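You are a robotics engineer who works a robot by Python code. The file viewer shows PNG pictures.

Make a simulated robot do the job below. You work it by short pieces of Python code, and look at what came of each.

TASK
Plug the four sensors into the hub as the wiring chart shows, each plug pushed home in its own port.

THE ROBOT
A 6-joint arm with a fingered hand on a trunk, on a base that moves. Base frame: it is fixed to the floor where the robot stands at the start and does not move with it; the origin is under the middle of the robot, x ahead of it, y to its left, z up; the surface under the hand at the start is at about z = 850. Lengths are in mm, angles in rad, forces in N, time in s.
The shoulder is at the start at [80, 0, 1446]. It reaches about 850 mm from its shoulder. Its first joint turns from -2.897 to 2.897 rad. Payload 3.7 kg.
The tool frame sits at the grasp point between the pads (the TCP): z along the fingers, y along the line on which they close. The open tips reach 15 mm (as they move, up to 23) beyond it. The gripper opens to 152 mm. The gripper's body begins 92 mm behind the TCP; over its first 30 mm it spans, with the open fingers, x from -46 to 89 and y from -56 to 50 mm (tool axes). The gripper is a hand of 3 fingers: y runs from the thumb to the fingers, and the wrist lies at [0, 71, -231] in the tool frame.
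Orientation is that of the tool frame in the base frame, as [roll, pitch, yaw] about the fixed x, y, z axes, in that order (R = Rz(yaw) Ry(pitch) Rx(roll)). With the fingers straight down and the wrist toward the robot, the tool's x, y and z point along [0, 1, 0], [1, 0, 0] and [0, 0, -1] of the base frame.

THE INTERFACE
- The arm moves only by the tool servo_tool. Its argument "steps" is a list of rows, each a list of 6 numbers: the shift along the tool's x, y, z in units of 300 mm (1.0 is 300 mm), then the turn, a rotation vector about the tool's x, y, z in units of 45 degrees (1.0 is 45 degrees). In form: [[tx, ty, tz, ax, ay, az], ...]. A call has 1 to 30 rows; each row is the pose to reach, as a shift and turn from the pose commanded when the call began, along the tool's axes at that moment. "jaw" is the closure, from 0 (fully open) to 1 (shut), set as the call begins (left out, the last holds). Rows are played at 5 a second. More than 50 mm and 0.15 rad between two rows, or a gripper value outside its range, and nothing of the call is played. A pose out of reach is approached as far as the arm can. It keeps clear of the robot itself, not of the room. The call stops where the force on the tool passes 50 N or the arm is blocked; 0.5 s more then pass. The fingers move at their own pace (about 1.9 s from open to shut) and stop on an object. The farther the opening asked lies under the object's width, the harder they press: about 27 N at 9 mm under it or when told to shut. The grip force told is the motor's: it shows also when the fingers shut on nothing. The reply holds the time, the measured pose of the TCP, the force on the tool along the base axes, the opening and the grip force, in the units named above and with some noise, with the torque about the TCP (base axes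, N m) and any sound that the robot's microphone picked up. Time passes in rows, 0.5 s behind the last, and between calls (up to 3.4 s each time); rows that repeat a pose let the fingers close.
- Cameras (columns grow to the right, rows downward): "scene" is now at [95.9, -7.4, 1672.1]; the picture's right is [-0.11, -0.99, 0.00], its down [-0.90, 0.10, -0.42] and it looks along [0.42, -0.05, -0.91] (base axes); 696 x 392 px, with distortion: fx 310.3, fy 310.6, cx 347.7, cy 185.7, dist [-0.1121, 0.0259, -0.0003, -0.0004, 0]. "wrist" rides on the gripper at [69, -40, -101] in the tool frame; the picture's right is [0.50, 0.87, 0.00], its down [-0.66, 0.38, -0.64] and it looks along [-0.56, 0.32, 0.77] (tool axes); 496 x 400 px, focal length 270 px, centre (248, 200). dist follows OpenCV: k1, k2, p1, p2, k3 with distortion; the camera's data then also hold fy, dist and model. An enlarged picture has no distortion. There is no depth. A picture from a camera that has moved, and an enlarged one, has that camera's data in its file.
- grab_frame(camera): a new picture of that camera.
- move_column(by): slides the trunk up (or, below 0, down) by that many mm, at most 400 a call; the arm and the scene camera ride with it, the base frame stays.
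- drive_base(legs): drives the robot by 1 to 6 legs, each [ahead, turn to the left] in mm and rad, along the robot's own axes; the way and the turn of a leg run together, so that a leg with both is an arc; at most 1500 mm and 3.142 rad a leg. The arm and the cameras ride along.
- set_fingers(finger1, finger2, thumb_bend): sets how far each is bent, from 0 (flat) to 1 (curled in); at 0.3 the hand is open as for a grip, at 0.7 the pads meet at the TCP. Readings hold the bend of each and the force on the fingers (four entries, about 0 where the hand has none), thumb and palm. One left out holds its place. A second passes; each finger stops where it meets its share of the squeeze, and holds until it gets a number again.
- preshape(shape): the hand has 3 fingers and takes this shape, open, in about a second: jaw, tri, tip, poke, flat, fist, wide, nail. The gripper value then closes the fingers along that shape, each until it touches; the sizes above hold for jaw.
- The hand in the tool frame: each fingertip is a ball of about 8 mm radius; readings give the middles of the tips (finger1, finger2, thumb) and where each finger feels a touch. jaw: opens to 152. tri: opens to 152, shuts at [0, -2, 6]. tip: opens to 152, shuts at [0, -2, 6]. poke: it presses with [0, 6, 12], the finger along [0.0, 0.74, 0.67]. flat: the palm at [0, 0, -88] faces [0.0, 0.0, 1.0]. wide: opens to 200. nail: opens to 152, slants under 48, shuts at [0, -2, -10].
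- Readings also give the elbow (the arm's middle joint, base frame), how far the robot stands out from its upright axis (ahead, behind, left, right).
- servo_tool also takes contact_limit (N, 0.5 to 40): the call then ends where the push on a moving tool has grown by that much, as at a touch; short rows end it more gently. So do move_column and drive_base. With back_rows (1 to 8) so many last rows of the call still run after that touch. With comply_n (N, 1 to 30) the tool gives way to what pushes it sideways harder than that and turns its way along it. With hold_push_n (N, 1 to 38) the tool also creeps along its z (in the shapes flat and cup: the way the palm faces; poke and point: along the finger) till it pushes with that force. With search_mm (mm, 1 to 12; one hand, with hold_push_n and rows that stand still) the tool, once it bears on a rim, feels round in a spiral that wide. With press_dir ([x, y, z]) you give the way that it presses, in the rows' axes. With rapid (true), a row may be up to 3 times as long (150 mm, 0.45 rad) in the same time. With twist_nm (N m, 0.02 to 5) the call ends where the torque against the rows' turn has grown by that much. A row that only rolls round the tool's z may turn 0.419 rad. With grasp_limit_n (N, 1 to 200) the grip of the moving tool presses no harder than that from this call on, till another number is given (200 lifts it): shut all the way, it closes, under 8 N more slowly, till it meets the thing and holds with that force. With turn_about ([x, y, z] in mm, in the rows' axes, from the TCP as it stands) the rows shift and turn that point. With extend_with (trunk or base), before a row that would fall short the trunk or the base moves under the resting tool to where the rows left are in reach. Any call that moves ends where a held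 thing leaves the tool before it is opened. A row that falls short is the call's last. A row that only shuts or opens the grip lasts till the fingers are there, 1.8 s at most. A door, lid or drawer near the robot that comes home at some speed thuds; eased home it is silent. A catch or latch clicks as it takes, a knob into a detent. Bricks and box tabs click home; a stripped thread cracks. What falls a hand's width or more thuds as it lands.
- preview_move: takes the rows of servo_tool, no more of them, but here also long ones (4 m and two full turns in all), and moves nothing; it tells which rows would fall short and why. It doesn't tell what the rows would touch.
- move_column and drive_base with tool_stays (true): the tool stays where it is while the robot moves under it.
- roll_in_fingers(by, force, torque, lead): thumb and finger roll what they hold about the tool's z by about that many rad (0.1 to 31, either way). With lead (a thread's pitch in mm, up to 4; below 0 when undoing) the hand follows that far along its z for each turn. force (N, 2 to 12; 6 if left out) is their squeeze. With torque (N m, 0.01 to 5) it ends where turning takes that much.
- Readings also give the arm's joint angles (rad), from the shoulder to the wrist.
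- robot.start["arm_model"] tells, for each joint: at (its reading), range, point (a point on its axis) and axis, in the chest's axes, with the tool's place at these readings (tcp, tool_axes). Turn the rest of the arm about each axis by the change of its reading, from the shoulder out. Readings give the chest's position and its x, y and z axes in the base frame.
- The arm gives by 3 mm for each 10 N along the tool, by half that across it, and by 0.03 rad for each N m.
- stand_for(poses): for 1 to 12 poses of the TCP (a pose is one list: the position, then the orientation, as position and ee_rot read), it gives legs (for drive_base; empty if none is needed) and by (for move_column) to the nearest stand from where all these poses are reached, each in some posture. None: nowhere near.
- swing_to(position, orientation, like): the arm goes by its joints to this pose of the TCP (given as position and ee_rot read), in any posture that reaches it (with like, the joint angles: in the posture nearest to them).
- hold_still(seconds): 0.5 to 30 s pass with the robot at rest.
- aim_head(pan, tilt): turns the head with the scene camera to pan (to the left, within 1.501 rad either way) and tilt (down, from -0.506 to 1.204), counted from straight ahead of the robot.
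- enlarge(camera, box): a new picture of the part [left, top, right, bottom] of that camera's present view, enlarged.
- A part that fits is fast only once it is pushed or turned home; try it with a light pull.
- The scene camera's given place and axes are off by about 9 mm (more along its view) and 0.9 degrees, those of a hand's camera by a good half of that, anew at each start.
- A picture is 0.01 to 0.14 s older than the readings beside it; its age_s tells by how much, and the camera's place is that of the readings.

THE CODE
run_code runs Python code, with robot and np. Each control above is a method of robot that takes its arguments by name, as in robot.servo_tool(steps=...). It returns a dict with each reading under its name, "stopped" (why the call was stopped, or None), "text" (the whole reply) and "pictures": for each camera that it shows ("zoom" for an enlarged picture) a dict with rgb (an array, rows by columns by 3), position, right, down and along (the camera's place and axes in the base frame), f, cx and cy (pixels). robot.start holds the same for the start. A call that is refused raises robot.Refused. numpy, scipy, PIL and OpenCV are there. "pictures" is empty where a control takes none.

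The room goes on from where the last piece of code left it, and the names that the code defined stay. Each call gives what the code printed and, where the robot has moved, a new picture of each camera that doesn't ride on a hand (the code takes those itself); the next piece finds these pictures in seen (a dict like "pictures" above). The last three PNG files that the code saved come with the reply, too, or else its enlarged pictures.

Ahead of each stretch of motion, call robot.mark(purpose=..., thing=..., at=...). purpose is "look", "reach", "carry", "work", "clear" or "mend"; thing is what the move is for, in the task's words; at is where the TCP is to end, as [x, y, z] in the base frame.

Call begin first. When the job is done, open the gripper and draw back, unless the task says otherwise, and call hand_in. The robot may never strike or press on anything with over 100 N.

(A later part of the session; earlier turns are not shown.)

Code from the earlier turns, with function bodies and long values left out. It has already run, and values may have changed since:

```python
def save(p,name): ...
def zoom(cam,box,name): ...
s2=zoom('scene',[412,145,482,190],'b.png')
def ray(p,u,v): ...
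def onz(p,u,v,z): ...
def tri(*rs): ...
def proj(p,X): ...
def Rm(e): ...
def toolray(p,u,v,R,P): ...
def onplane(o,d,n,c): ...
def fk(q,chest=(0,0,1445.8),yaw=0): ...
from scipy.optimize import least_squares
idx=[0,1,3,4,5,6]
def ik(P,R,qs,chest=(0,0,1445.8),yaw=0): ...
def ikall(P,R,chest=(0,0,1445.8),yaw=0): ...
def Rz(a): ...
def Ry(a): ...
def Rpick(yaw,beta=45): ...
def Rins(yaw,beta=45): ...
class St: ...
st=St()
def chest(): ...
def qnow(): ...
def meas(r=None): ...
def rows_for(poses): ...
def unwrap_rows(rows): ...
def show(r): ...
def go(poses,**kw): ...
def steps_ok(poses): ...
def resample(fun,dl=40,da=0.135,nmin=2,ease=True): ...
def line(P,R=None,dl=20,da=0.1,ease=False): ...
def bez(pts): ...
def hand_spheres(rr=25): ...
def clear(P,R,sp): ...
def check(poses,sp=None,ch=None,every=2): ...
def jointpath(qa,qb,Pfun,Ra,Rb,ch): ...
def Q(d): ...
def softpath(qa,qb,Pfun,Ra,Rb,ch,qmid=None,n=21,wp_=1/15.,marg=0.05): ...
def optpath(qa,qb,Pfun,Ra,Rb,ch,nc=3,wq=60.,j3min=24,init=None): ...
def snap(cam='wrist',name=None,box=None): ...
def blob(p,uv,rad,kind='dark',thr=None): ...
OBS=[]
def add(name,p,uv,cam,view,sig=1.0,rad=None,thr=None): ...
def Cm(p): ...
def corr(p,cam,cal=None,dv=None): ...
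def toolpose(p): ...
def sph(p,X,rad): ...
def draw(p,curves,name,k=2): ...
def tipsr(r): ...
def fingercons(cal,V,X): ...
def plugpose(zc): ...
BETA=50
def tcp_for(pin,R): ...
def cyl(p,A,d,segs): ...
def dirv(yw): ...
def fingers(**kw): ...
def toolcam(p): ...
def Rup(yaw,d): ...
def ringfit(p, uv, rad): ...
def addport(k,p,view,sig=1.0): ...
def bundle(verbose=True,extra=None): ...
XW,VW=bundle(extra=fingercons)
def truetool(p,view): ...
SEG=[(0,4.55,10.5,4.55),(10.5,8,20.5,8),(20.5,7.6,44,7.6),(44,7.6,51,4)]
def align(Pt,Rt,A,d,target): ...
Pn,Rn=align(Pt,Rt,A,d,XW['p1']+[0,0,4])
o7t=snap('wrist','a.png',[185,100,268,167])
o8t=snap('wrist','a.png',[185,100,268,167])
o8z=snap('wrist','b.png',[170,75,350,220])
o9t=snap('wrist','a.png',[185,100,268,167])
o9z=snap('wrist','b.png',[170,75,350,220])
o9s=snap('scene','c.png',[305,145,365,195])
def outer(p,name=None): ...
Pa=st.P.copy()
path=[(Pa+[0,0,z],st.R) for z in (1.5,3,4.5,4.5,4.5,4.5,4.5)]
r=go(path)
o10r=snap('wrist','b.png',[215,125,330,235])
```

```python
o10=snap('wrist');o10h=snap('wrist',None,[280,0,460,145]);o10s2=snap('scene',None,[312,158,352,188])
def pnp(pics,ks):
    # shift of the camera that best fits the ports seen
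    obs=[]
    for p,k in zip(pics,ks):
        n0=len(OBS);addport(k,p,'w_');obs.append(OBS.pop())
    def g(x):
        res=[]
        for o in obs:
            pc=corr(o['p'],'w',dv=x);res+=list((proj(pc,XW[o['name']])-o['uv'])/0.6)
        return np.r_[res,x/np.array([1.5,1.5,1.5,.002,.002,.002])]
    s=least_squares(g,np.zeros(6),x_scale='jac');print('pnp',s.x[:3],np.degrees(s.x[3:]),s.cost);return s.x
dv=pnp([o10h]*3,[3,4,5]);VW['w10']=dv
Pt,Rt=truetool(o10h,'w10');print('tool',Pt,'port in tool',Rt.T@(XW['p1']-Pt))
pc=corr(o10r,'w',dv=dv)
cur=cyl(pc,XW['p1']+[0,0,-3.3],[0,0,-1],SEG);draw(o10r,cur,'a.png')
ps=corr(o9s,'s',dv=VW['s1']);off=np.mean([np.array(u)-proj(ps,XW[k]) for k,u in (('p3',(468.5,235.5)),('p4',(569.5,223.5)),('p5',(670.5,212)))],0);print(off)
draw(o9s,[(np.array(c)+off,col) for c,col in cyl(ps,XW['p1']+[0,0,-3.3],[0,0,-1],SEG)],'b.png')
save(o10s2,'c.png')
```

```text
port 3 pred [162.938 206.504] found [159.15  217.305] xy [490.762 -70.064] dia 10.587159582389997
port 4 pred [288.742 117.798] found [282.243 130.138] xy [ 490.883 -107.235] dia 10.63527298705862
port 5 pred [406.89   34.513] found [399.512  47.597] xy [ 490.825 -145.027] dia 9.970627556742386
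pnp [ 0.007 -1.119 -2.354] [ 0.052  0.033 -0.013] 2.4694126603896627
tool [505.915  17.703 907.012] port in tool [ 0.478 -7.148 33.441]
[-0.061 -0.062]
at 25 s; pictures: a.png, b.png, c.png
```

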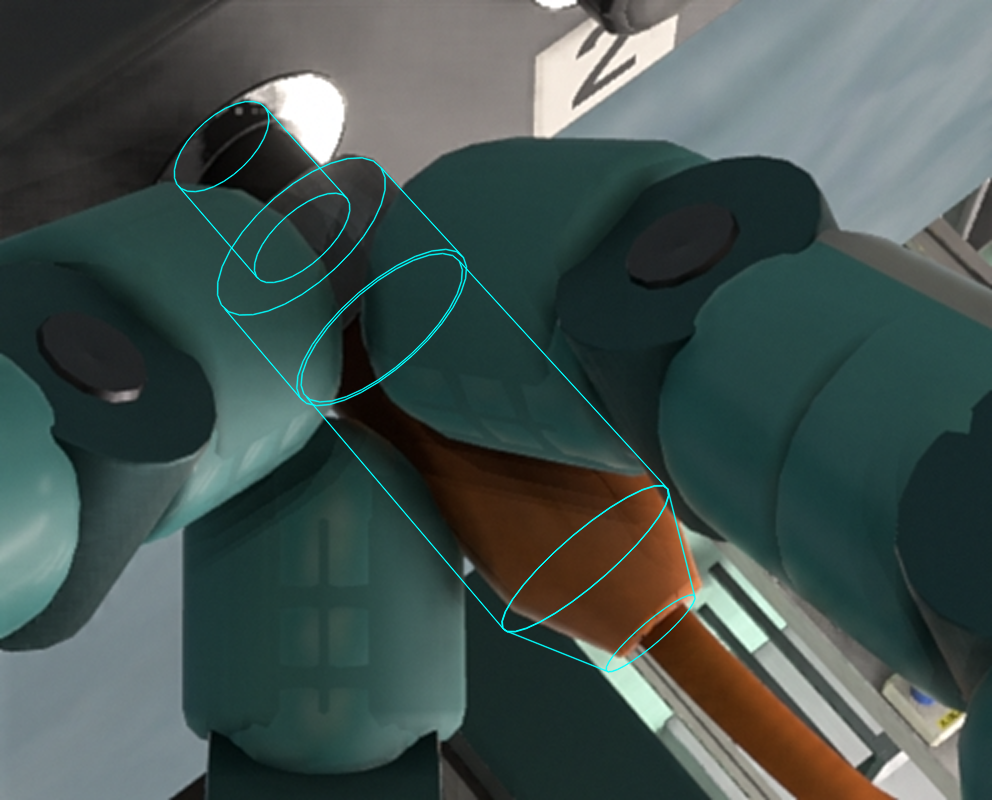

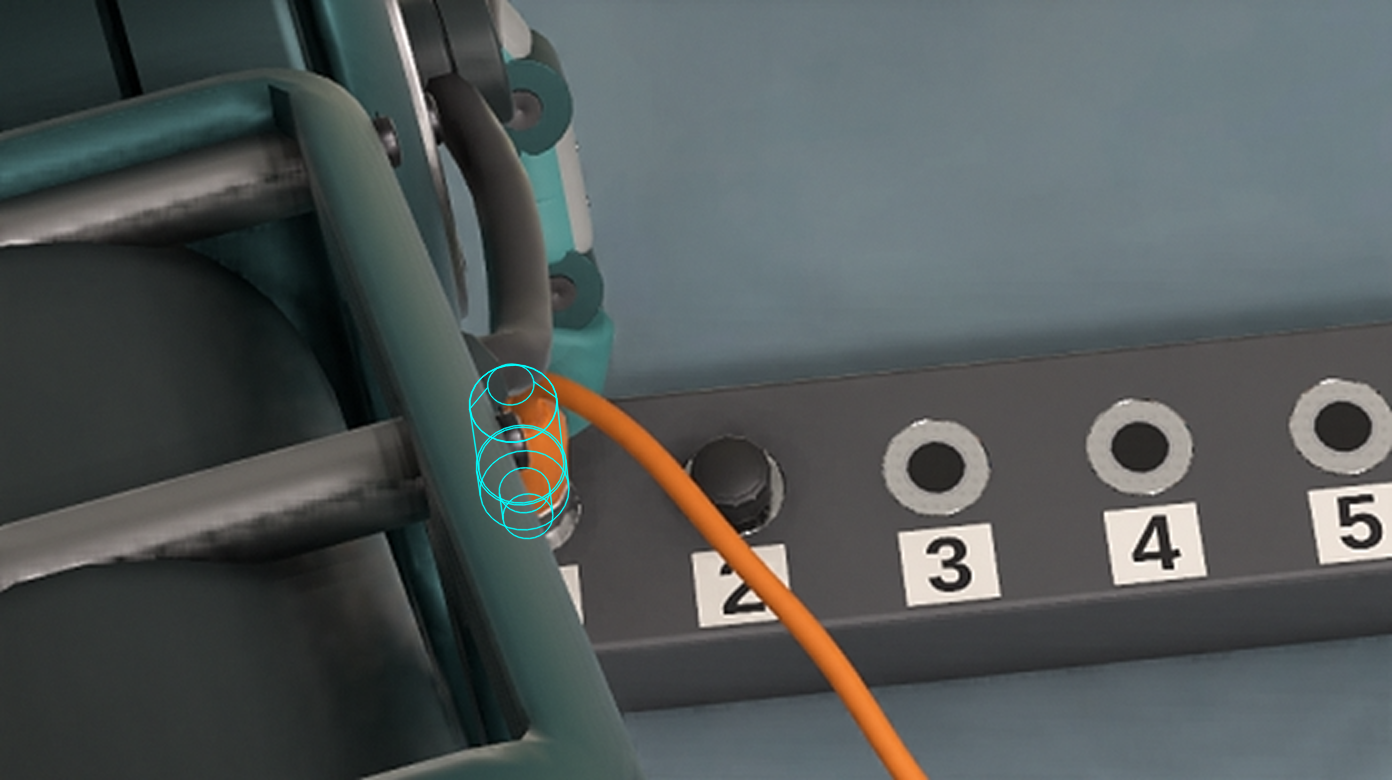

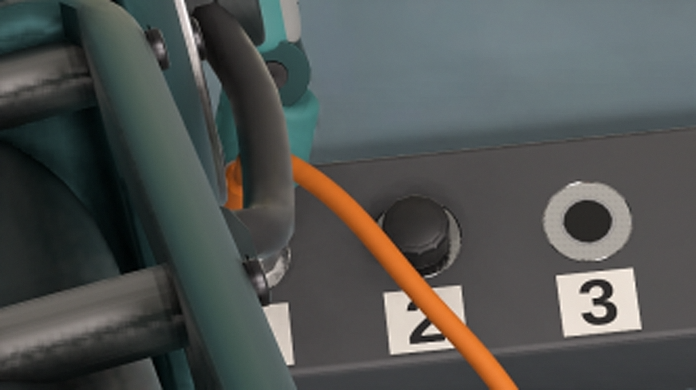

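```python
Pa=st.P.copy();Pb=Pa+[1.6,1.4,-1.2]
r=go([((Pa+Pb)/2,st.R)]+[(Pb,st.R)]*5)
o11r=snap('wrist','a.png',[215,125,330,235])
r=go([(Pb+[0,0,-z],st.R) for z in (1,2,3,3,3,3,3)])
o12r=snap('wrist','b.png',[215,125,330,235]);o12s=snap('scene','c.png',[305,145,365,195])
```

```text
t 26.7 | stopped None | position [504.0, 18.3, 906.7] | ee_rot [2.371, -0.001, -0.785] | ft_force [0.0, -0.6, 0.4] | torque [-0.02, -0.01, 0.01] | gripper_width 3.2 | finger_force 7.7 | bend [0.67, 0.67, 0.7] | finger forces [7.3, 7.4, 0.1, 0.0, 0.0, 0.0] | fingertips [[11.4, 6.4, 8.1], [-10.7, 6.3, 7.5], [-0.4, -7.4, 5.5]] | q [-11.  47.  25.  -2. -75. 147.] chest [0.7, -1.0, 1445.6]
   mean force [-0.21, -0.18, 0.49]
   touch [[6.6, 9.5, 15.0], [-7.5, 9.7, 14.7], None]
   joints allow a turn about the tool's z of [0.349, 0.0]
t 28.2 | stopped None | position [504.6, 19.2, 905.6] | ee_rot [2.37, -0.001, -0.784] | ft_force [0.4, 0.6, 4.2] | torque [-0.08, 0.06, 0.01] | gripper_width 3.2 | finger_force 7.0 | bend [0.67, 0.67, 0.7] | finger forces [7.4, 6.8, 0.1, 0.1, 0.1, 0.1] | fingertips [[11.4, 6.4, 8.1], [-10.7, 6.3, 7.5], [-0.4, -7.4, 5.5]] | q [-11.  48.  22.  -3. -74. 147.] chest [0.2, -1.0, 1445.6]
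   mean force [0.29, -0.43, 4.69]
   touch [[7.3, 9.2, 15.1], [-7.0, 9.3, 15.1], None]
   joints allow a turn about the tool's z of [0.349, 0.0]
at 28 s; pictures: scene, a.png, b.png, c.png
```

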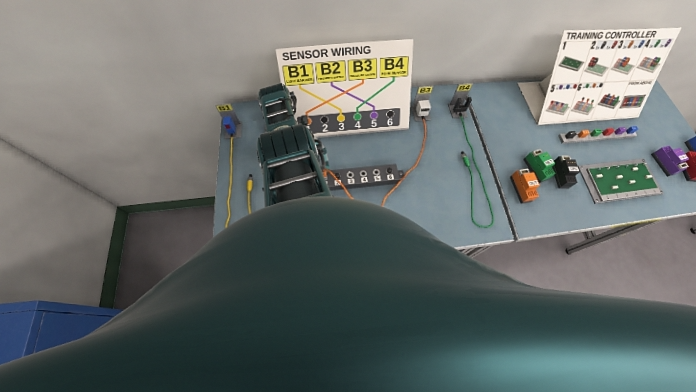

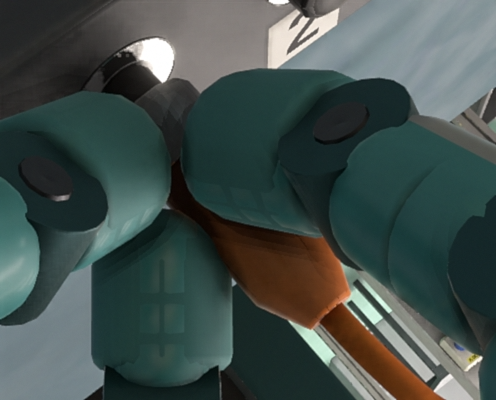

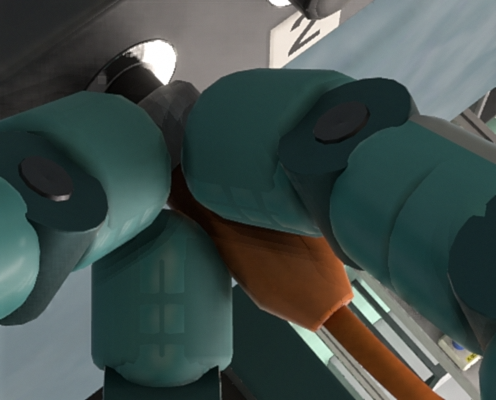

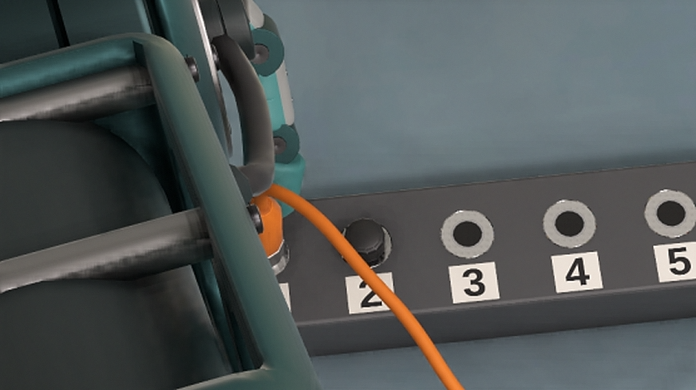

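```python
r=go([(Pb+[0,0,-1.5],st.R),(Pb+[0,0,-0.3],st.R)])
r=fingers(finger1=0.625,finger2=0.625)
o13r=snap('wrist','a.png',[215,125,330,235]);o13=snap('wrist','b.png');o13s=snap('scene','c.png',[305,145,365,195])
```

```text
t 28.9 | stopped None | position [504.8, 18.9, 905.7] | ee_rot [2.375, 0.0, -0.787] | ft_force [0.1, 1.8, 0.5] | torque [0.02, 0.02, -0.02] | gripper_width 3.2 | finger_force 7.6 | bend [0.67, 0.67, 0.7] | finger forces [7.4, 7.9, 0.1, 0.0, 0.0, 0.0] | fingertips [[11.4, 6.4, 8.1], [-10.7, 6.3, 7.5], [-0.4, -7.4, 5.5]] | q [-11.  47.  25.  -2. -75. 147.] chest [0.9, -0.7, 1445.5]
   touch [[7.2, 9.7, 14.9], [-7.9, 10.0, 14.8], None]
   joints allow a turn about the tool's z of [0.349, 0.0]
t 29.8 | stopped None | position [503.8, 17.9, 906.7] | ee_rot [2.373, 0.001, -0.786] | ft_force [0.7, 0.7, 0.3] | torque [-0.04, 0.0, -0.01] | gripper_width 14.0 | finger_force 0.0 | bend [0.62, 0.62, 0.7] | finger forces [0.0, 0.0, 0.0, 0.0, 0.1, 0.0] | fingertips [[21.1, 12.0, 6.1], [-20.6, 11.6, 5.7], [-0.4, -7.4, 5.5]] | q [-11.  47.  25.  -2. -75. 147.] chest [0.8, -0.8, 1445.6]
   mean force [0.28, 0.66, 0.2]
at 30 s; pictures: scene, a.png, b.png, c.png
```

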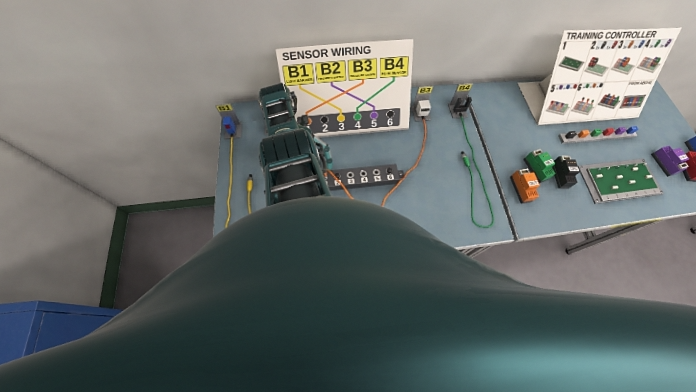

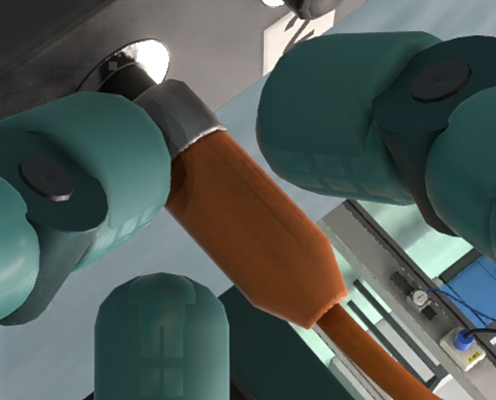

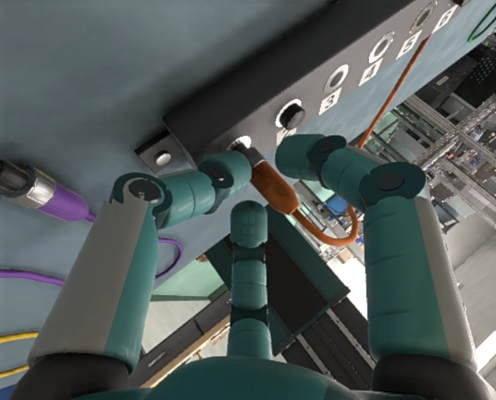

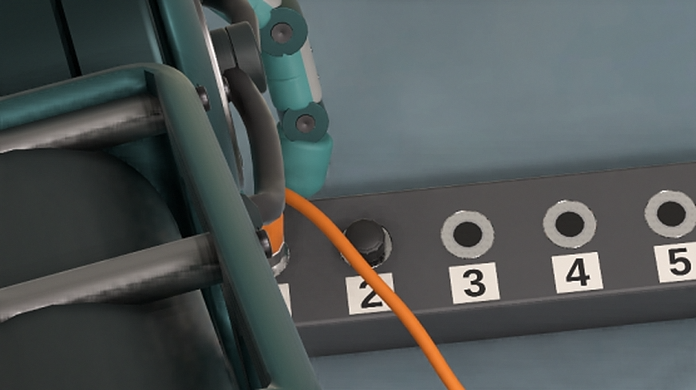

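```python
o13h=snap('wrist',None,[280,0,460,145])
VW['w13']=pnp([o13h]*3,[3,4,5]);Pt,Rt=truetool(o13h,'w13');Xp=Rt.T@(XW['p1']-Pt);print('tool',Pt,'port in tool',Xp)
B=onplane(*ray(toolcam(o13r),329,311),[1,0,0],Xp[0]);print('rear in tool',B,'world',Pt+Rt@B)
TAP=np.array([0,5.8,7.6])
dW=Rt@(B-TAP)+[0,0,0.8];print('shift',dW)
Pc=st.P+dW;Pa=st.P.copy()
r=go([(Pa+[0,0,6],st.R),(Pa+[-0.7,-0.7,13],st.R)])
r=go(line(Pc,dl=5)+[(Pc,st.R)],jaw=0.83)
o14r=snap('wrist','a.png',[195,100,310,210]);o14=snap('wrist','b.png');o14s=snap('scene','c.png',[305,145,365,195])
```

```text
port 3 pred [154.45  208.166] found [156.003 218.992] xy [489.346 -72.021] dia 10.720418379715356
port 4 pred [279.482 119.917] found [278.247 132.328] xy [ 489.429 -109.593] dia 10.825502950579713
port 5 pred [396.964  37.018] found [394.819  49.943] xy [ 489.424 -147.76 ] dia 9.983261217050284
pnp [-1.028 -1.204 -2.239] [ 0.054  0.017 -0.018] 2.778488481685316
tool [507.103  17.692 907.554] port in tool [-0.277 -7.06  34.383]
rear in tool [-0.277 27.575  1.902] world [491.992   2.95  925.397]
shift [-8.412 -8.07  20.056]
t 30.7 | stopped None | position [500.6, 17.1, 919.5] | ee_rot [2.373, 0.001, -0.786] | ft_force [0.0, -0.5, -1.1] | torque [0.02, 0.01, -0.02] | gripper_width 14.0 | finger_force 0.0 | bend [0.62, 0.62, 0.7] | finger forces [0.0, 0.1, 0.0, 0.0, 0.0, 0.1] | fingertips [[21.1, 12.0, 6.1], [-20.6, 11.6, 5.7], [-0.4, -7.4, 5.5]] | q [-11.  43.  36.  -2. -82. 146.] chest [0.5, -1.1, 1445.6]
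   joints allow a turn about the tool's z of [0.349, -0.175]
t 31.5 | stopped None | position [495.9, 10.6, 926.6] | ee_rot [2.375, 0.0, -0.785] | ft_force [0.1, 0.3, -0.3] | torque [0.01, -0.01, 0.02] | gripper_width 25.7 | finger_force 0.0 | bend [0.63, 0.63, 0.63] | finger forces [0.0, 0.1, 0.0, 0.1, 0.1, 0.0] | fingertips [[18.3, 11.2, 7.2], [-18.0, 10.7, 5.5], [0.2, -21.0, 6.0]] | q [-10.  39.  45.  -2. -87. 145.] chest [0.7, -1.0, 1445.6]
   joints allow a turn about the tool's z of [0.349, -0.349]
at 32 s; pictures: scene, a.png, b.png, c.png
```

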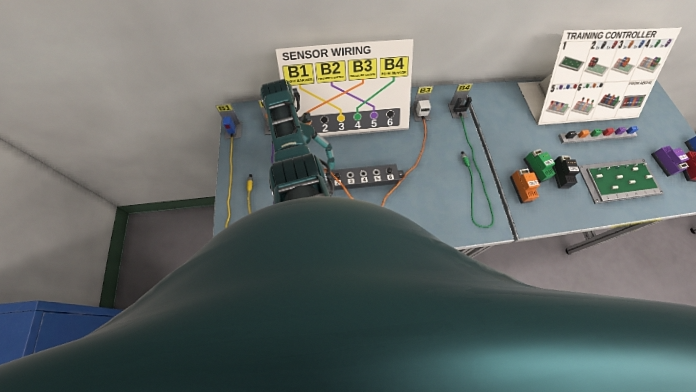

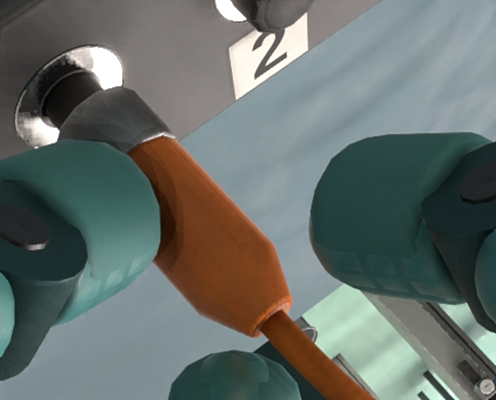

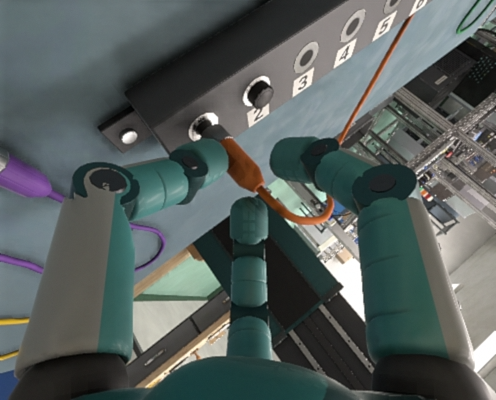

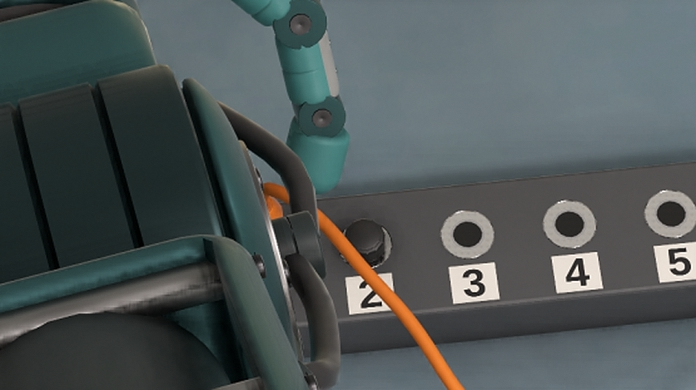

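```python
o14h=snap('wrist',None,[275,0,440,110])
VW['w14']=pnp([o14h]*3,[3,4,5]);Pt,Rt=truetool(o14h,'w14');Xp=Rt.T@(XW['p1']-Pt);print('tool',Pt,'port in tool',Xp)
B=onplane(*ray(toolcam(o14r),273,320),[1,0,0],Xp[0]);print('rear in tool',B,'world',Pt+Rt@B,'off',Rt@(B-TAP))
assert np.linalg.norm((Rt@(B-TAP))[:2])<2.5
r=fingers(finger1=0.74,finger2=0.74)
o15r=snap('wrist','a.png',[195,100,310,210])
```

```text
port 3 pred [ 96.697 160.117] found [ 94.539 174.939] xy [490.181 -70.265] dia 10.395277384207127
port 4 pred [237.49   64.984] found [233.661  80.36 ] xy [ 490.3   -107.976] dia 10.436691686068144
port 5 pred [369.593 -24.257] found [ 367.507 -100.236] xy [ 512.409 -133.475] dia 11.227375198021026
pnp [  3.732 -18.431  13.691] [-1.755 -1.462  4.639] 4061.446177279476
tool [488.687  -0.843 912.541] port in tool [ -2.605 -29.947  18.559]
rear in tool [-2.605  7.854 10.803] world [477.086  -7.703 910.659] off [-4.5   -0.542 -0.845]
Traceback (most recent call last):
  File "code38", line 5, in <module>
    assert np.linalg.norm((Rt@(B-TAP))[:2])<2.5
           ^^^^^^^^^^^^^^^^^^^^^^^^^^^^^^^^^^^^
AssertionError
at 32 s; pictures: 105_zoom.png
```

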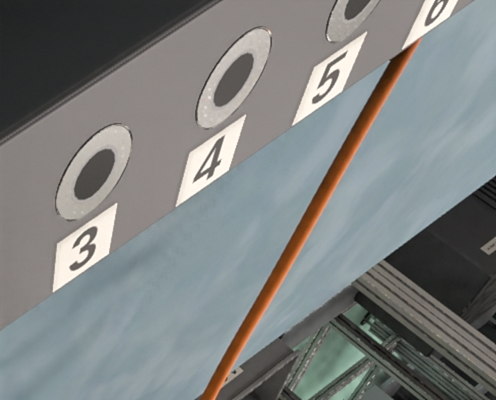

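```python
VW['w14']=pnp([o14h]*2,[3,4]);Pt,Rt=truetool(o14h,'w14');Xp=Rt.T@(XW['p1']-Pt);print('tool',Pt,'port in tool',Xp)
B=onplane(*ray(toolcam(o14r),273,320),[1,0,0],Xp[0]);print('rear in tool',B,'world',Pt+Rt@B,'off',Rt@(B-TAP))
assert np.linalg.norm((Rt@(B-TAP))[:2])<2.5
r=fingers(finger1=0.74,finger2=0.74)
o15r=snap('wrist','a.png',[195,100,310,210])
```

```text
port 3 pred [ 96.697 160.117] found [ 94.539 174.939] xy [490.181 -70.265] dia 10.395277384207127
port 4 pred [237.49   64.984] found [233.661  80.36 ] xy [ 490.3   -107.976] dia 10.436691686068144
pnp [ 0.038 -1.872 -1.629] [0.048 0.013 0.002] 1.5075721528169186
tool [498.689   9.211 926.422] port in tool [ -0.458 -28.665  39.677]
rear in tool [-0.458  6.41   7.459] world [491.439   2.613 925.507] off [-0.565  0.084  0.525]
t 32.4 | stopped None | position [495.4, 10.4, 928.1] | ee_rot [2.372, 0.001, -0.787] | ft_force [-0.1, -1.4, 3.2] | torque [-0.02, 0.06, 0.02] | gripper_width 13.3 | finger_force 8.6 | bend [0.69, 0.68, 0.63] | finger forces [8.6, 8.1, 0.0, 0.0, 0.0, 0.0] | fingertips [[9.8, 6.4, 6.0], [-11.2, 5.3, 4.8], [0.2, -21.0, 6.0]] | q [-10.  40.  44.  -2. -87. 145.] chest [0.3, -1.1, 1445.6]
   mean force [-0.01, -0.4, 1.31]
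   touch [[3.1, 4.1, 7.2], [-5.0, 3.9, 7.6], None]
at 32 s; pictures: scene, a.png
```

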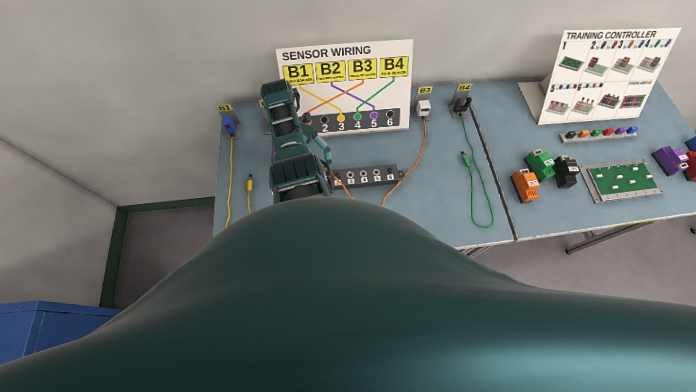

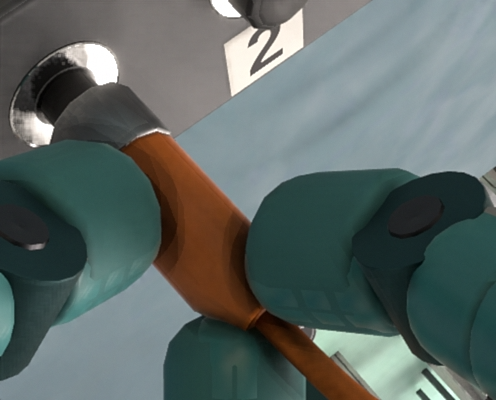

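```python
robot.mark(purpose='work',thing='push orange plug home in port 1',at=(st.P+[1,1,-8]).round().tolist())
Pa=st.P.copy()
path=[(Pa+[min(1,i/3)*1.1,min(1,i/3)*1.1,-1.3*i],st.R) for i in range(1,13)]
r=go(path,contact_limit=20)
print(r['text'][-250:])
o16r=snap('wrist','a.png',[195,100,310,210]);o16s=snap('scene','c.png',[305,145,365,195])
```

```text
t 35.1 | stopped None | position [498.2, 11.4, 920.2] | ee_rot [2.371, -0.004, -0.788] | ft_force [0.3, -1.0, 20.3] | torque [-0.08, 0.14, 0.02] | gripper_width 13.6 | finger_force 13.3 | bend [0.69, 0.68, 0.63] | finger forces [13.9, 12.5, 0.0, 0.0, 0.0, 0.0] | fingertips [[9.8, 6.4, 6.0], [-11.2, 5.3, 4.8], [0.2, -21.0, 6.0]] | q [-10.  42.  37.  -3. -83. 146.] chest [-2.5, -0.1, 1445.6]
   touch [[5.1, 3.7, 6.6], [-5.2, 3.8, 6.1], None]
   joints allow a turn about the tool's z of [0.349, -0.175]
   heard snap
6.0, 34.0]
robot x, y, heading: [0.3, 1.6, -0.002]
stands out: [654.0, 268.0, 304.0, 304.0]
chest position: [-2.5, -0.1, 1445.6]
chest axes: [[1.0, 0.0, 0.0022], [0.0, 1.0, 0.0002], [-0.0022, -0.0002, 1.0]]
head pan, tilt: [-0.112, 1.133]
heard: snap
at 35 s; pictures: scene, a.png, c.png
```

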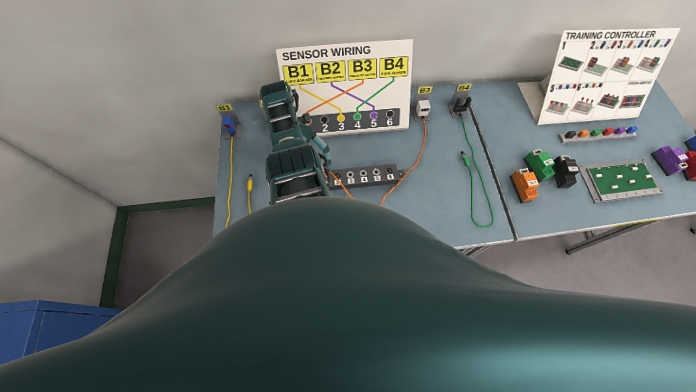

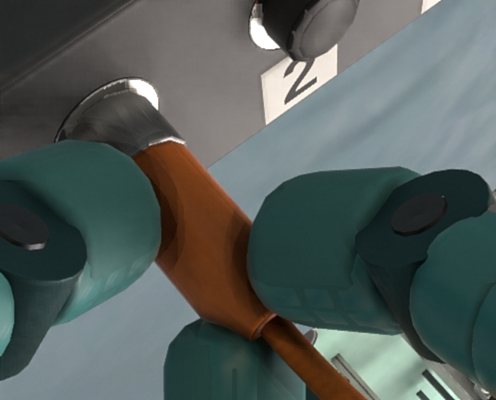

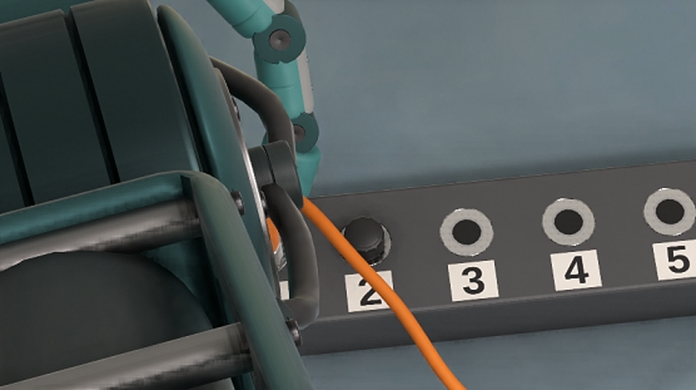

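```python
Pa=st.P.copy()
r=go([(Pa+[0,0,z],st.R) for z in (3,6,9,10.5,10.5,10.5)])
o17r=snap('wrist','a.png',[195,100,310,210])
PL=plugpose(858)
pc=corr(s2,'s');print('green cable',[np.round(onz(pc,*q,852.5)[:2],1) for q in [(573,60),(580,130),(606,185),(636,245),(655,320)]])
gs=snap('scene','b.png',[440,135,500,180])
A,yw=PL['g'];Rg=Rpick(yw,BETA);pin=A-39.5*dirv(yw)
for h in (1330,1315,1300,1285):
    for z in (858,880):
        q,e=ik(tcp_for(np.r_[pin[:2],z],Rg),Rg,Q([63,41,38,89,-69,79]),(0,0,h));print(h,z,np.degrees(q[idx]).round(),round(e,1))
```

```text
t 36.3 | stopped None | position [496.8, 12.8, 922.5] | ee_rot [2.372, 0.0, -0.786] | ft_force [2.0, -0.7, 1.0] | torque [-0.01, -0.02, 0.0] | gripper_width 13.5 | finger_force 8.5 | bend [0.69, 0.68, 0.63] | finger forces [9.0, 7.5, 0.1, 0.0, 0.1, 0.0] | fingertips [[9.8, 6.4, 6.0], [-9.8, 6.4, 5.0], [0.2, -21.0, 6.0]] | q [-10.  41.  41.  -2. -85. 146.] chest [0.2, -0.0, 1445.7]
   mean force [1.64, -1.21, 0.28]
   touch [[4.8, 3.2, 7.5], [-4.6, 3.5, 6.7], None]
   joints allow a turn about the tool's z of [0.349, -0.349]
y [536.394 218.106 858.   ] [484.709 221.983 858.   ] 51.8 -4.3
o [ 514.363 -306.113  858.   ] [ 463.172 -303.385  858.   ] 51.3 -3.0
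g [ 545.47  -424.738  858.   ] [ 494.786 -430.775  858.   ] 51.0 6.8
p [544.315  91.167 858.   ] [494.678  93.178 858.   ] 49.7 -2.3
green cable [array([ 546.1, -461.5]), array([ 517.5, -455.6]), array([ 494.8, -458.3]), array([ 470.5, -461.8]), array([ 441.5, -459.7])]
1330 858 [ 65.  48.  13.  99. -73.  60.] 8.6
1330 880 [ 66.  49.  16.  98. -74.  63.] 0.0
1315 858 [ 65.  49.  13.  98. -74.  61.] 2.6
1315 880 [ 66.  42.  33.  95. -73.  75.] 0.0
1300 858 [ 66.  44.  28.  96. -73.  71.] 0.0
1300 880 [ 66.  40.  41.  93. -73.  80.] 0.0
1285 858 [ 66.  41.  37.  94. -73.  78.] 0.0
1285 880 [ 66.  39.  46.  91. -72.  85.] 0.0
at 36 s; pictures: scene, a.png, b.png
```

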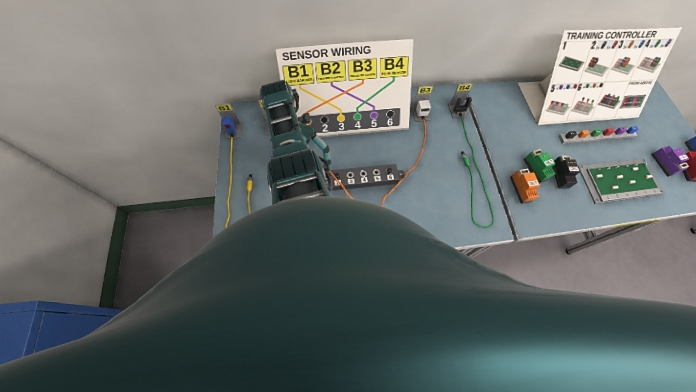

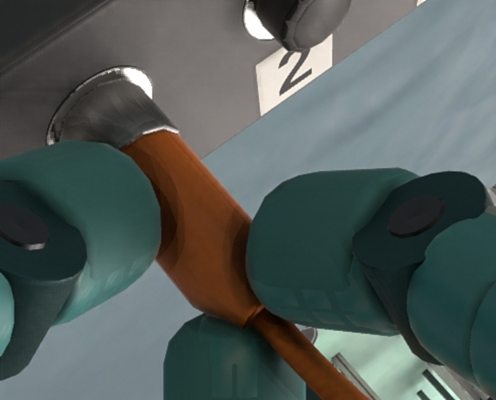

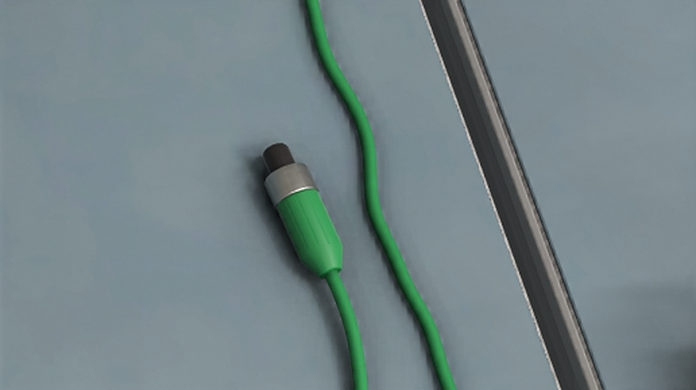

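```python
def clear(P,R,sp):
    X=P+sp[:,:3]@R.T;rad=sp[:,3]
    def box(lo,hi): return (np.linalg.norm(np.maximum(0,np.maximum(np.array(lo)-X,X-np.array(hi))),axis=1)-rad).min()
    n=np.array([-235,0,140.]);n/=np.linalg.norm(n)
    pl=min([box((484,y-9,850),(502,y+9,945)) for y in DONE] or [999])
    return np.round([box((260,-2000,0),(900,400,850)),box((465,-205,850),(522,30,887)),((X-np.array([655,0,850]))@n-rad).min(),box((660,-470,850),(730,330,940)),pl])
def hand_spheres(rr=22):
    s=[]
    for az in (30,150,270):
        c,sn=np.cos(np.radians(az)),np.sin(np.radians(az))
        for r_,z,rad in ((rr+1,7,9),(rr+10,-11,11),(43+rr*.45,-40,14),(38,-85,16)): s.append((r_*c,r_*sn,z,rad))
    s+=[(75,-44,-108,22),(0,0,-115,52),(0,25,-175,50),(0,71,-231,60)]
    return np.array(s,float)
DONE=[4.6]
DROP=146
Pg=tcp_for(np.r_[pin[:2],879+DROP],Rg)
up=[(st.P+[1,1,3],st.R),(st.P+[4,4,12],st.R),(st.P+[9,9,26],st.R)]
qa,_=ik(*up[-1],qnow(),chest());qb,e=ik(Pg,Rg,Q([63,41,38,89,-69,79]),chest());print(e)
f=optpath(qa,qb,bez([up[-1][0],up[-1][0]+[8,0,40],[515,-200,1020],Pg]),st.R,Rg,chest(),wq=35)
rs=resample(f,dl=35,da=0.125)
path=up+rs
check(path)
pv=robot.preview_move(steps=unwrap_rows(rows_for(path)))['text'];print(pv)
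```

```text
2.1198931973613286e-12
25 rows [np.float64(27.862064930423017), 0.12055971999836734]
0 [496.  13. 924.] [-10.  40.  42.  -2. -86. 146.] 0.0 [44.  7. 66. 25. -3.]
2 [504.  21. 947.] [-11.  41.  45.  -2. -90. 146.] 0.0 [67. 30. 71. 39. -0.]
4 [506.  17. 957.] [ -6.  43.  44.   8. -93. 143.] 0.0 [78. 41. 69. 41.  4.]
6 [508.  -3. 970.] [  2.  45.  44.  20. -96. 138.] 0.0 [94. 57. 71. 49.  7.]
8 [511. -37. 982.] [ 12.  46.  43.  33. -99. 133.] 0.0 [110.  73.  78.  61.  24.]
10 [512. -82. 993.] [  23.   46.   42.   44. -100.  127.] 0.0 [119.  82.  91.  79.  65.]
12 [ 513. -133. 1002.] [  33.   46.   41.   54. -100.  120.] 0.0 [126.  89. 113. 101. 116.]
14 [ 513. -186. 1010.] [ 42.  46.  40.  63. -98. 114.] 0.0 [133.  96. 141. 127. 172.]
16 [ 512. -241. 1018.] [ 50.  45.  40.  71. -95. 107.] 0.0 [140. 114. 175. 143. 224.]
18 [ 512. -296. 1025.] [ 56.  44.  40.  78. -90. 100.] 0.0 [148. 142. 190. 149. 275.]
20 [ 510. -351. 1031.] [ 61.  43.  40.  84. -84.  92.] 0.0 [156. 176. 196. 155. 328.]
22 [ 509. -406. 1036.] [ 65.  41.  40.  90. -77.  84.] 0.0 [163. 216. 201. 161. 367.]
24 [ 508. -429. 1037.] [ 66.  40.  40.  93. -73.  80.] 0.0 [165. 228. 203. 164. 384.]
every row is in reach
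fingertips at the last pose, as now bent (base frame): [[510.0, -440.0, 1030.0], [508.0, -420.0, 1030.0], [527.0, -428.0, 1050.0]]
at 36 s; pictures: scene
```

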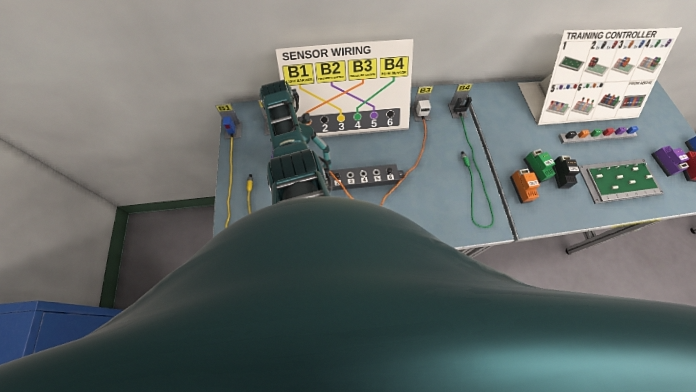

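```python
robot.mark(purpose='clear',thing='orange plug in port 1',at=up[-1][0].round().tolist())
r=go([(st.P,st.R)]+up,jaw=0.815)
robot.mark(purpose='reach',thing='green plug of sensor B4',at=[507,-429,871])
r=go(rs)
def column(by,**kw):
    z0=st.r['chest position'][2]
    r=robot.move_column(by=by,**kw);st.r=r;st.log.append(r)
    if r['stopped']: st.P,st.R=meas(r)
    elif not kw.get('tool_stays'): st.P=st.P+[0,0,by]
    show(r);return r
r=column(-DROP)
g1=snap('wrist','b.png');g1z=snap('wrist',None,[170,95,350,240])
draw(g1z,cyl(corr(g1z,'w'),A,dirv(yw),SEG),'a.png');print(toolpose(g1)[0],st.P)
g1s=snap('scene','c.png',[280,150,440,250])
```

```text
t 37.7 | stopped None | position [505.3, 21.7, 948.0] | ee_rot [2.372, 0.0, -0.784] | ft_force [0.2, 0.3, 0.2] | torque [-0.01, -0.01, 0.03] | gripper_width 29.1 | finger_force 0.0 | bend [0.62, 0.63, 0.62] | finger forces [0.1, 0.0, 0.0, 0.1, 0.0, 0.0] | fingertips [[20.4, 11.6, 6.0], [-20.2, 11.2, 5.9], [0.3, -21.6, 6.7]] | q [-11.  41.  45.  -2. -90. 146.] chest [-0.0, 0.4, 1445.8]
   joints allow a turn about the tool's z of [0.349, -0.349]
t 42.5 | stopped None | position [509.5, -428.7, 1037.4] | ee_rot [-2.271, 0.005, -1.452] | ft_force [-0.1, -0.3, 0.2] | torque [0.01, 0.0, -0.01] | gripper_width 28.8 | finger_force 0.1 | bend [0.62, 0.63, 0.62] | finger forces [0.0, 0.0, 0.0, 0.0, 0.1, 0.0] | fingertips [[20.4, 11.6, 6.0], [-20.2, 11.2, 5.9], [0.3, -21.6, 6.7]] | q [ 65.  41.  40.  93. -72.  81.] chest [-0.1, -0.1, 1445.8]
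   joints allow a turn about the tool's z of [1.047, -0.175]
t 44.8 | stopped None | position [509.5, -428.7, 890.8] | ee_rot [-2.272, 0.007, -1.452] | ft_force [-0.4, 1.2, -0.5] | torque [-0.01, 0.0, 0.03] | gripper_width 28.8 | finger_force 0.0 | bend [0.62, 0.63, 0.62] | finger forces [0.0, 0.0, 0.1, 0.0, 0.0, 0.1] | fingertips [[20.4, 11.6, 6.0], [-20.2, 11.2, 5.9], [0.3, -21.6, 6.7]] | q [ 65.  40.  41.  93. -72.  81.] chest [0.5, -0.6, 1299.2]
[ 509.456 -428.242  890.609] [ 507.561 -429.254  891.466]
at 45 s; pictures: scene, b.png, a.png, c.png
```

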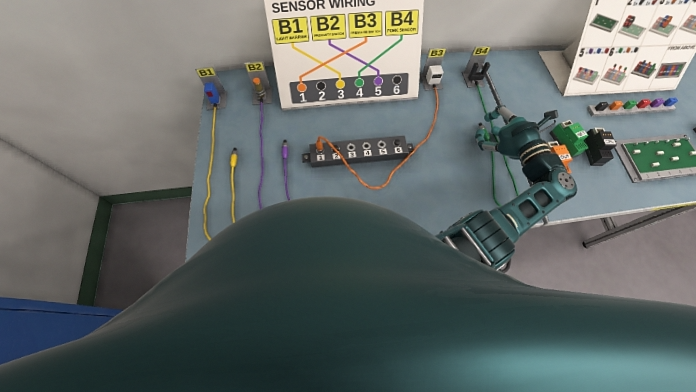

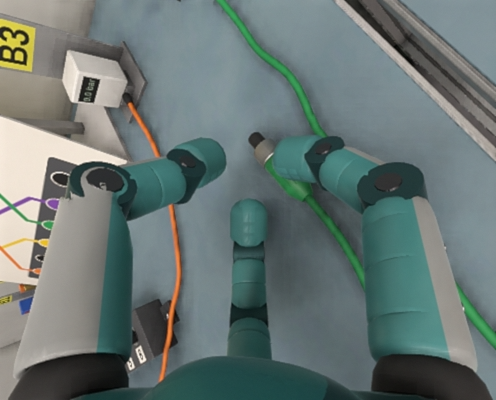

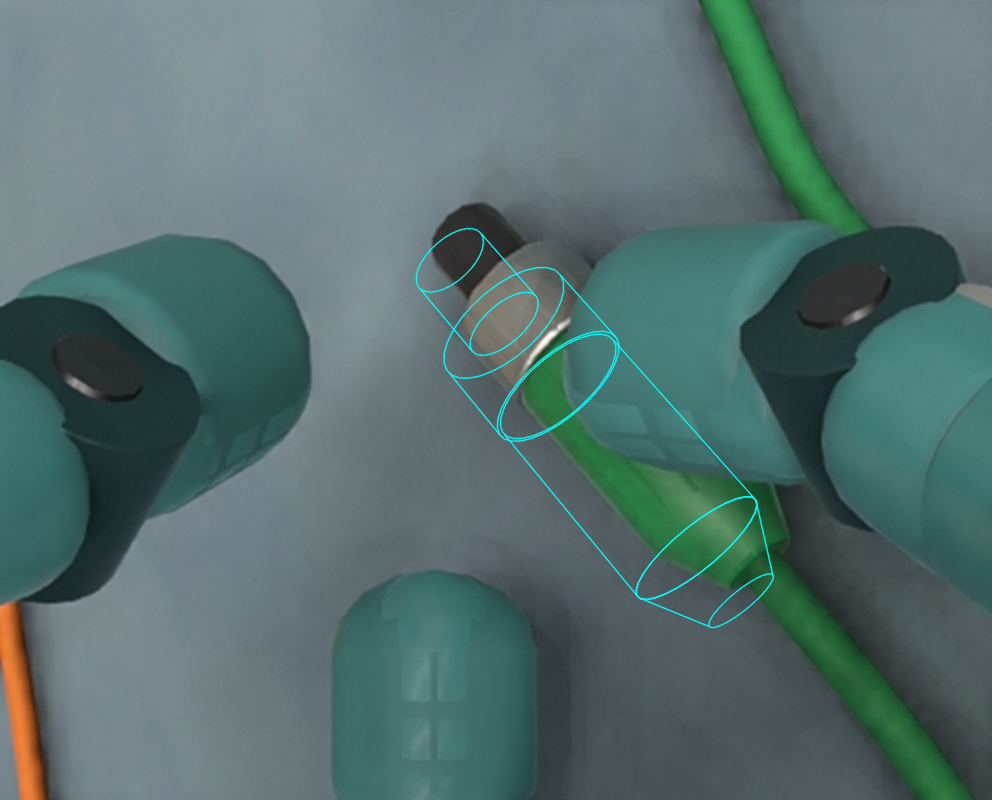

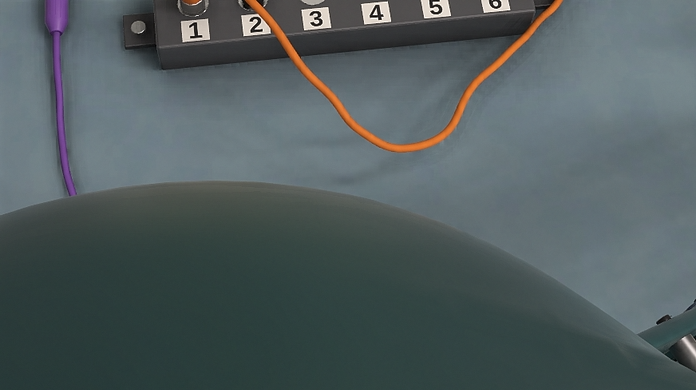

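```python
def regrasp_target(p,tipuv,rearuv,back=39.5):
    pc=corr(p,'w');Pt,Rt=toolpose(p)
    zc=858+(Pt[2]-(Pt[2]+meas()[0][2]+st.P[2])/3)
    A=onz(pc,*tipuv,zc);B=onz(pc,*rearuv,zc);yw=np.degrees(np.arctan2(*(A-B)[[1,0]]))
    print('plug',A,B,np.linalg.norm(A-B),'yaw',yw)
    pin=(A+B)/2-(back-25.5)*dirv(yw)
    return pin,yw,Pt,Rt
pin,yw2,Pt,Rt=regrasp_target(g1z,(234,117),(379.5,282),back=40.5)
yw2=(2*yw2+yw)/3
Rg=Rpick(yw2,BETA)
Pd=tcp_for(np.r_[pin[:2],854],Rg);Pd[:2]+=(st.P-Pt)[:2];print(Pd,st.P)
Pm=np.r_[Pd[:2],st.P[2]-6]
path=line(Pm,Rg,dl=4)+[(np.r_[Pd[:2],z],Rg) for z in np.linspace(Pm[2],Pd[2],7)[1:]]
r=go(path,contact_limit=5)
st.P=np.r_[Pd[:2],st.P[2]];st.R=Rg
g2z=snap('wrist','a.png',[170,95,350,240])
print('tips',[meas()[0]+meas()[1]@np.array(t) for t in r['fingertips']])
```

```text
plug [ 546.085 -428.349  857.651] [ 496.636 -434.534  857.651] 49.83495327840922 yaw 7.128826647756542
[ 505.894 -434.153  866.466] [ 507.561 -429.254  891.466]
t 47.2 | stopped stopped in row 8: the force on the tool changed by as much as was asked; the commanded pose now lies on the row's line, as far along as the tool got | position [507.3, -434.2, 871.8] | ee_rot [-2.271, -0.001, -1.452] | ft_force [-0.5, -0.6, 2.6] | torque [-0.08, 0.02, -0.04] | gripper_width 28.8 | finger_force 0.0 | bend [0.63, 0.63, 0.62] | finger forces [0.0, 0.1, 0.1, 0.1, 0.0, 0.1] | fingertips [[18.5, 10.5, 6.5], [-19.0, 10.7, 6.1], [0.3, -21.6, 6.7]] | q [ 66.  47.  21.  96. -74.  67.] chest [-0.5, 0.9, 1300.2]
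   joints allow a turn about the tool's z of [1.047, 0.0]
   stopped in row 8 the force on the tool changed by as much as was asked; the commanded pose now lies on the row's line, as far along as the tool got
tips [array([ 507.711, -452.795,  859.601]), array([ 502.835, -415.61 ,  859.668]), array([ 526.242, -432.229,  884.001])]
at 47 s; pictures: scene, a.png
```

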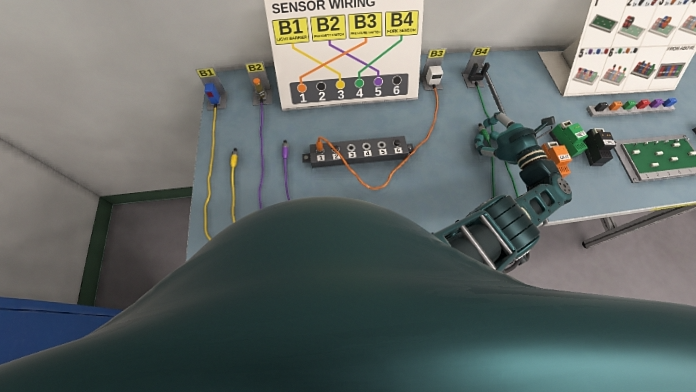

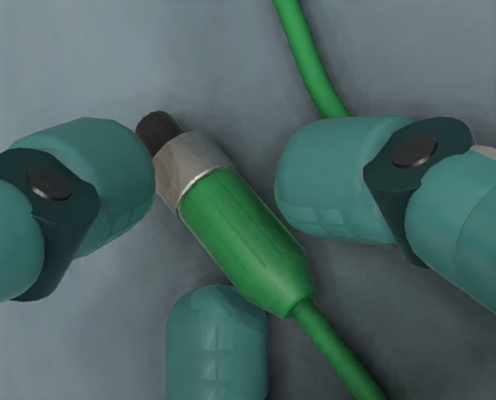

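```python
r=fingers(finger1=0.72,finger2=0.72,thumb_bend=0.70)
assert min(r['finger forces'][:2])>5
robot.mark(purpose='carry',thing='green plug of B4 to port 4',at=[502,-95,935])
r=column(90)
g3z=snap('wrist','a.png',[170,95,350,240])
def dvec(b): return np.array([0,-np.cos(np.radians(b)),np.sin(np.radians(b))])
TIP=np.array([0,-16.0,40.8]);DIR=dvec(47)
OFF=np.array([-3.4,1.2,0])
Ri=Rup(45,DIR);Pi=XW['p4']+OFF+[0,0,12]-Ri@TIP
qa=qnow();qb,e=ik(Pi,Ri,Q([0,42,45,-3,-91,136]),chest());print(Pi,np.degrees(qb[idx]),e)
f=optpath(qa,qb,bez([st.P,st.P+[-40,60,10],Pi+[-70,-70,35],Pi+[-5,-5,25],Pi]),st.R,Ri,chest(),wq=35)
path=resample(f,dl=25,da=0.11)
sp=np.vstack([hand_spheres(13),np.r_[TIP,4.5]])
check(path,sp)
print(np.round([P+R@TIP for P,R in path[::3]]))
print(robot.preview_move(steps=unwrap_rows(rows_for(path)))['text'])
```

```text
t 48.0 | stopped None | position [505.9, -432.3, 871.5] | ee_rot [-2.269, 0.001, -1.453] | ft_force [-0.8, 0.2, 2.3] | torque [0.0, -0.02, 0.0] | gripper_width 4.8 | finger_force 8.2 | bend [0.66, 0.66, 0.7] | finger forces [8.8, 8.2, 0.0, 0.0, 0.1, 0.0] | fingertips [[12.7, 6.4, 7.7], [-13.5, 8.2, 7.7], [1.0, -8.0, 5.6]] | q [ 66.  46.  24.  96. -74.  69.] chest [-0.6, 0.8, 1300.2]
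   mean force [-0.83, -0.68, 1.73]
   touch [[7.4, 7.4, 8.7], [-7.8, 8.8, 9.1], None]
t 49.2 | stopped the held thing left the tool; the commanded pose is now the measured one | position [508.2, -433.8, 906.4] | ee_rot [-2.271, 0.002, -1.45] | ft_force [-0.5, 0.3, -0.8] | torque [0.0, 0.0, -0.01] | gripper_width 0.0 | finger_force 0.2 | bend [0.7, 0.7, 0.7] | finger forces [0.1, 0.1, 0.0, 0.1, 0.0, 0.1] | fingertips [[7.2, 3.5, 4.9], [-7.6, 3.6, 5.3], [-0.3, -8.7, 6.8]] | q [ 66.  45.  27.  96. -73.  71.] chest [-0.5, -0.9, 1333.0]
[501.726 -95.156 930.713] [   2.268   38.518   72.152   -2.39  -112.702  131.846] 2.6696995957847765e-13
27 rows [np.float64(18.14285661271611), 0.10452160882325534]
0 [ 504. -429.  910.] [ 66.  47.  25.  93. -76.  72.] 0.0 [ 40. 179. 113. 111. 378.]
2 [ 491. -402.  917.] [ 66.  50.  25.  85. -84.  81.] 0.0 [ 44. 168. 130. 128. 363.]
4 [ 481. -369.  921.] [ 64.  52.  26.  78. -90.  89.] 0.0 [ 44. 139. 142. 143. 340.]
6 [ 474. -334.  924.] [ 60.  53.  26.  72. -95.  98.] 0.0 [ 45. 100. 154. 137. 299.]
8 [ 470. -299.  929.] [ 56.  55.  26.  66. -99. 107.] 0.0 [ 48.  61. 157. 116. 260.]
10 [ 468. -263.  935.] [  51.   56.   27.   60. -102.  115.] 0.0 [ 52.  28. 136.  95. 222.]
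12 [ 468. -228.  941.] [  45.   56.   28.   53. -105.  124.] 0.0 [ 57.  20. 116.  76. 187.]
14 [ 471. -192.  946.] [  38.   56.   30.   46. -107.  132.] 0.0 [ 60.  23.  99.  59. 155.]
16 [ 478. -159.  948.] [  30.   56.   34.   37. -109.  139.] 0.0 [ 59.  22.  84.  44. 128.]
18 [ 486. -131.  945.] [  22.   54.   40.   28. -110.  143.] 0.0 [ 54.  17.  71.  30. 100.]
20 [ 494. -111.  939.] [  15.   51.   48.   18. -111.  143.] 0.0 [45.  8. 62. 20. 79.]
22 [ 500. -100.  933.] [   9.   46.   57.    9. -112.  140.] 0.0 [38.  1. 58. 18. 64.]
24 [502. -96. 931.] [   4.   41.   67.    1. -112.  135.] 0.0 [35. -2. 62. 23. 51.]
26 [502. -95. 931.] [   2.   39.   72.   -2. -113.  132.] 0.0 [35. -2. 66. 28. 44.]
[[ 545. -422.  895.]
 [ 520. -368.  899.]
 [ 500. -308.  900.]
 [ 482. -250.  904.]
 [ 469. -196.  911.]
 [ 464. -148.  915.]
 [ 468. -115.  908.]
 [ 479. -101.  896.]
 [ 489. -104.  890.]]
every row is in reach
fingertips at the last pose, as now bent (base frame): [[502.0, -103.0, 930.0], [491.0, -93.0, 930.0], [503.0, -92.0, 920.0]]
at 49 s; pictures: scene, a.png
```

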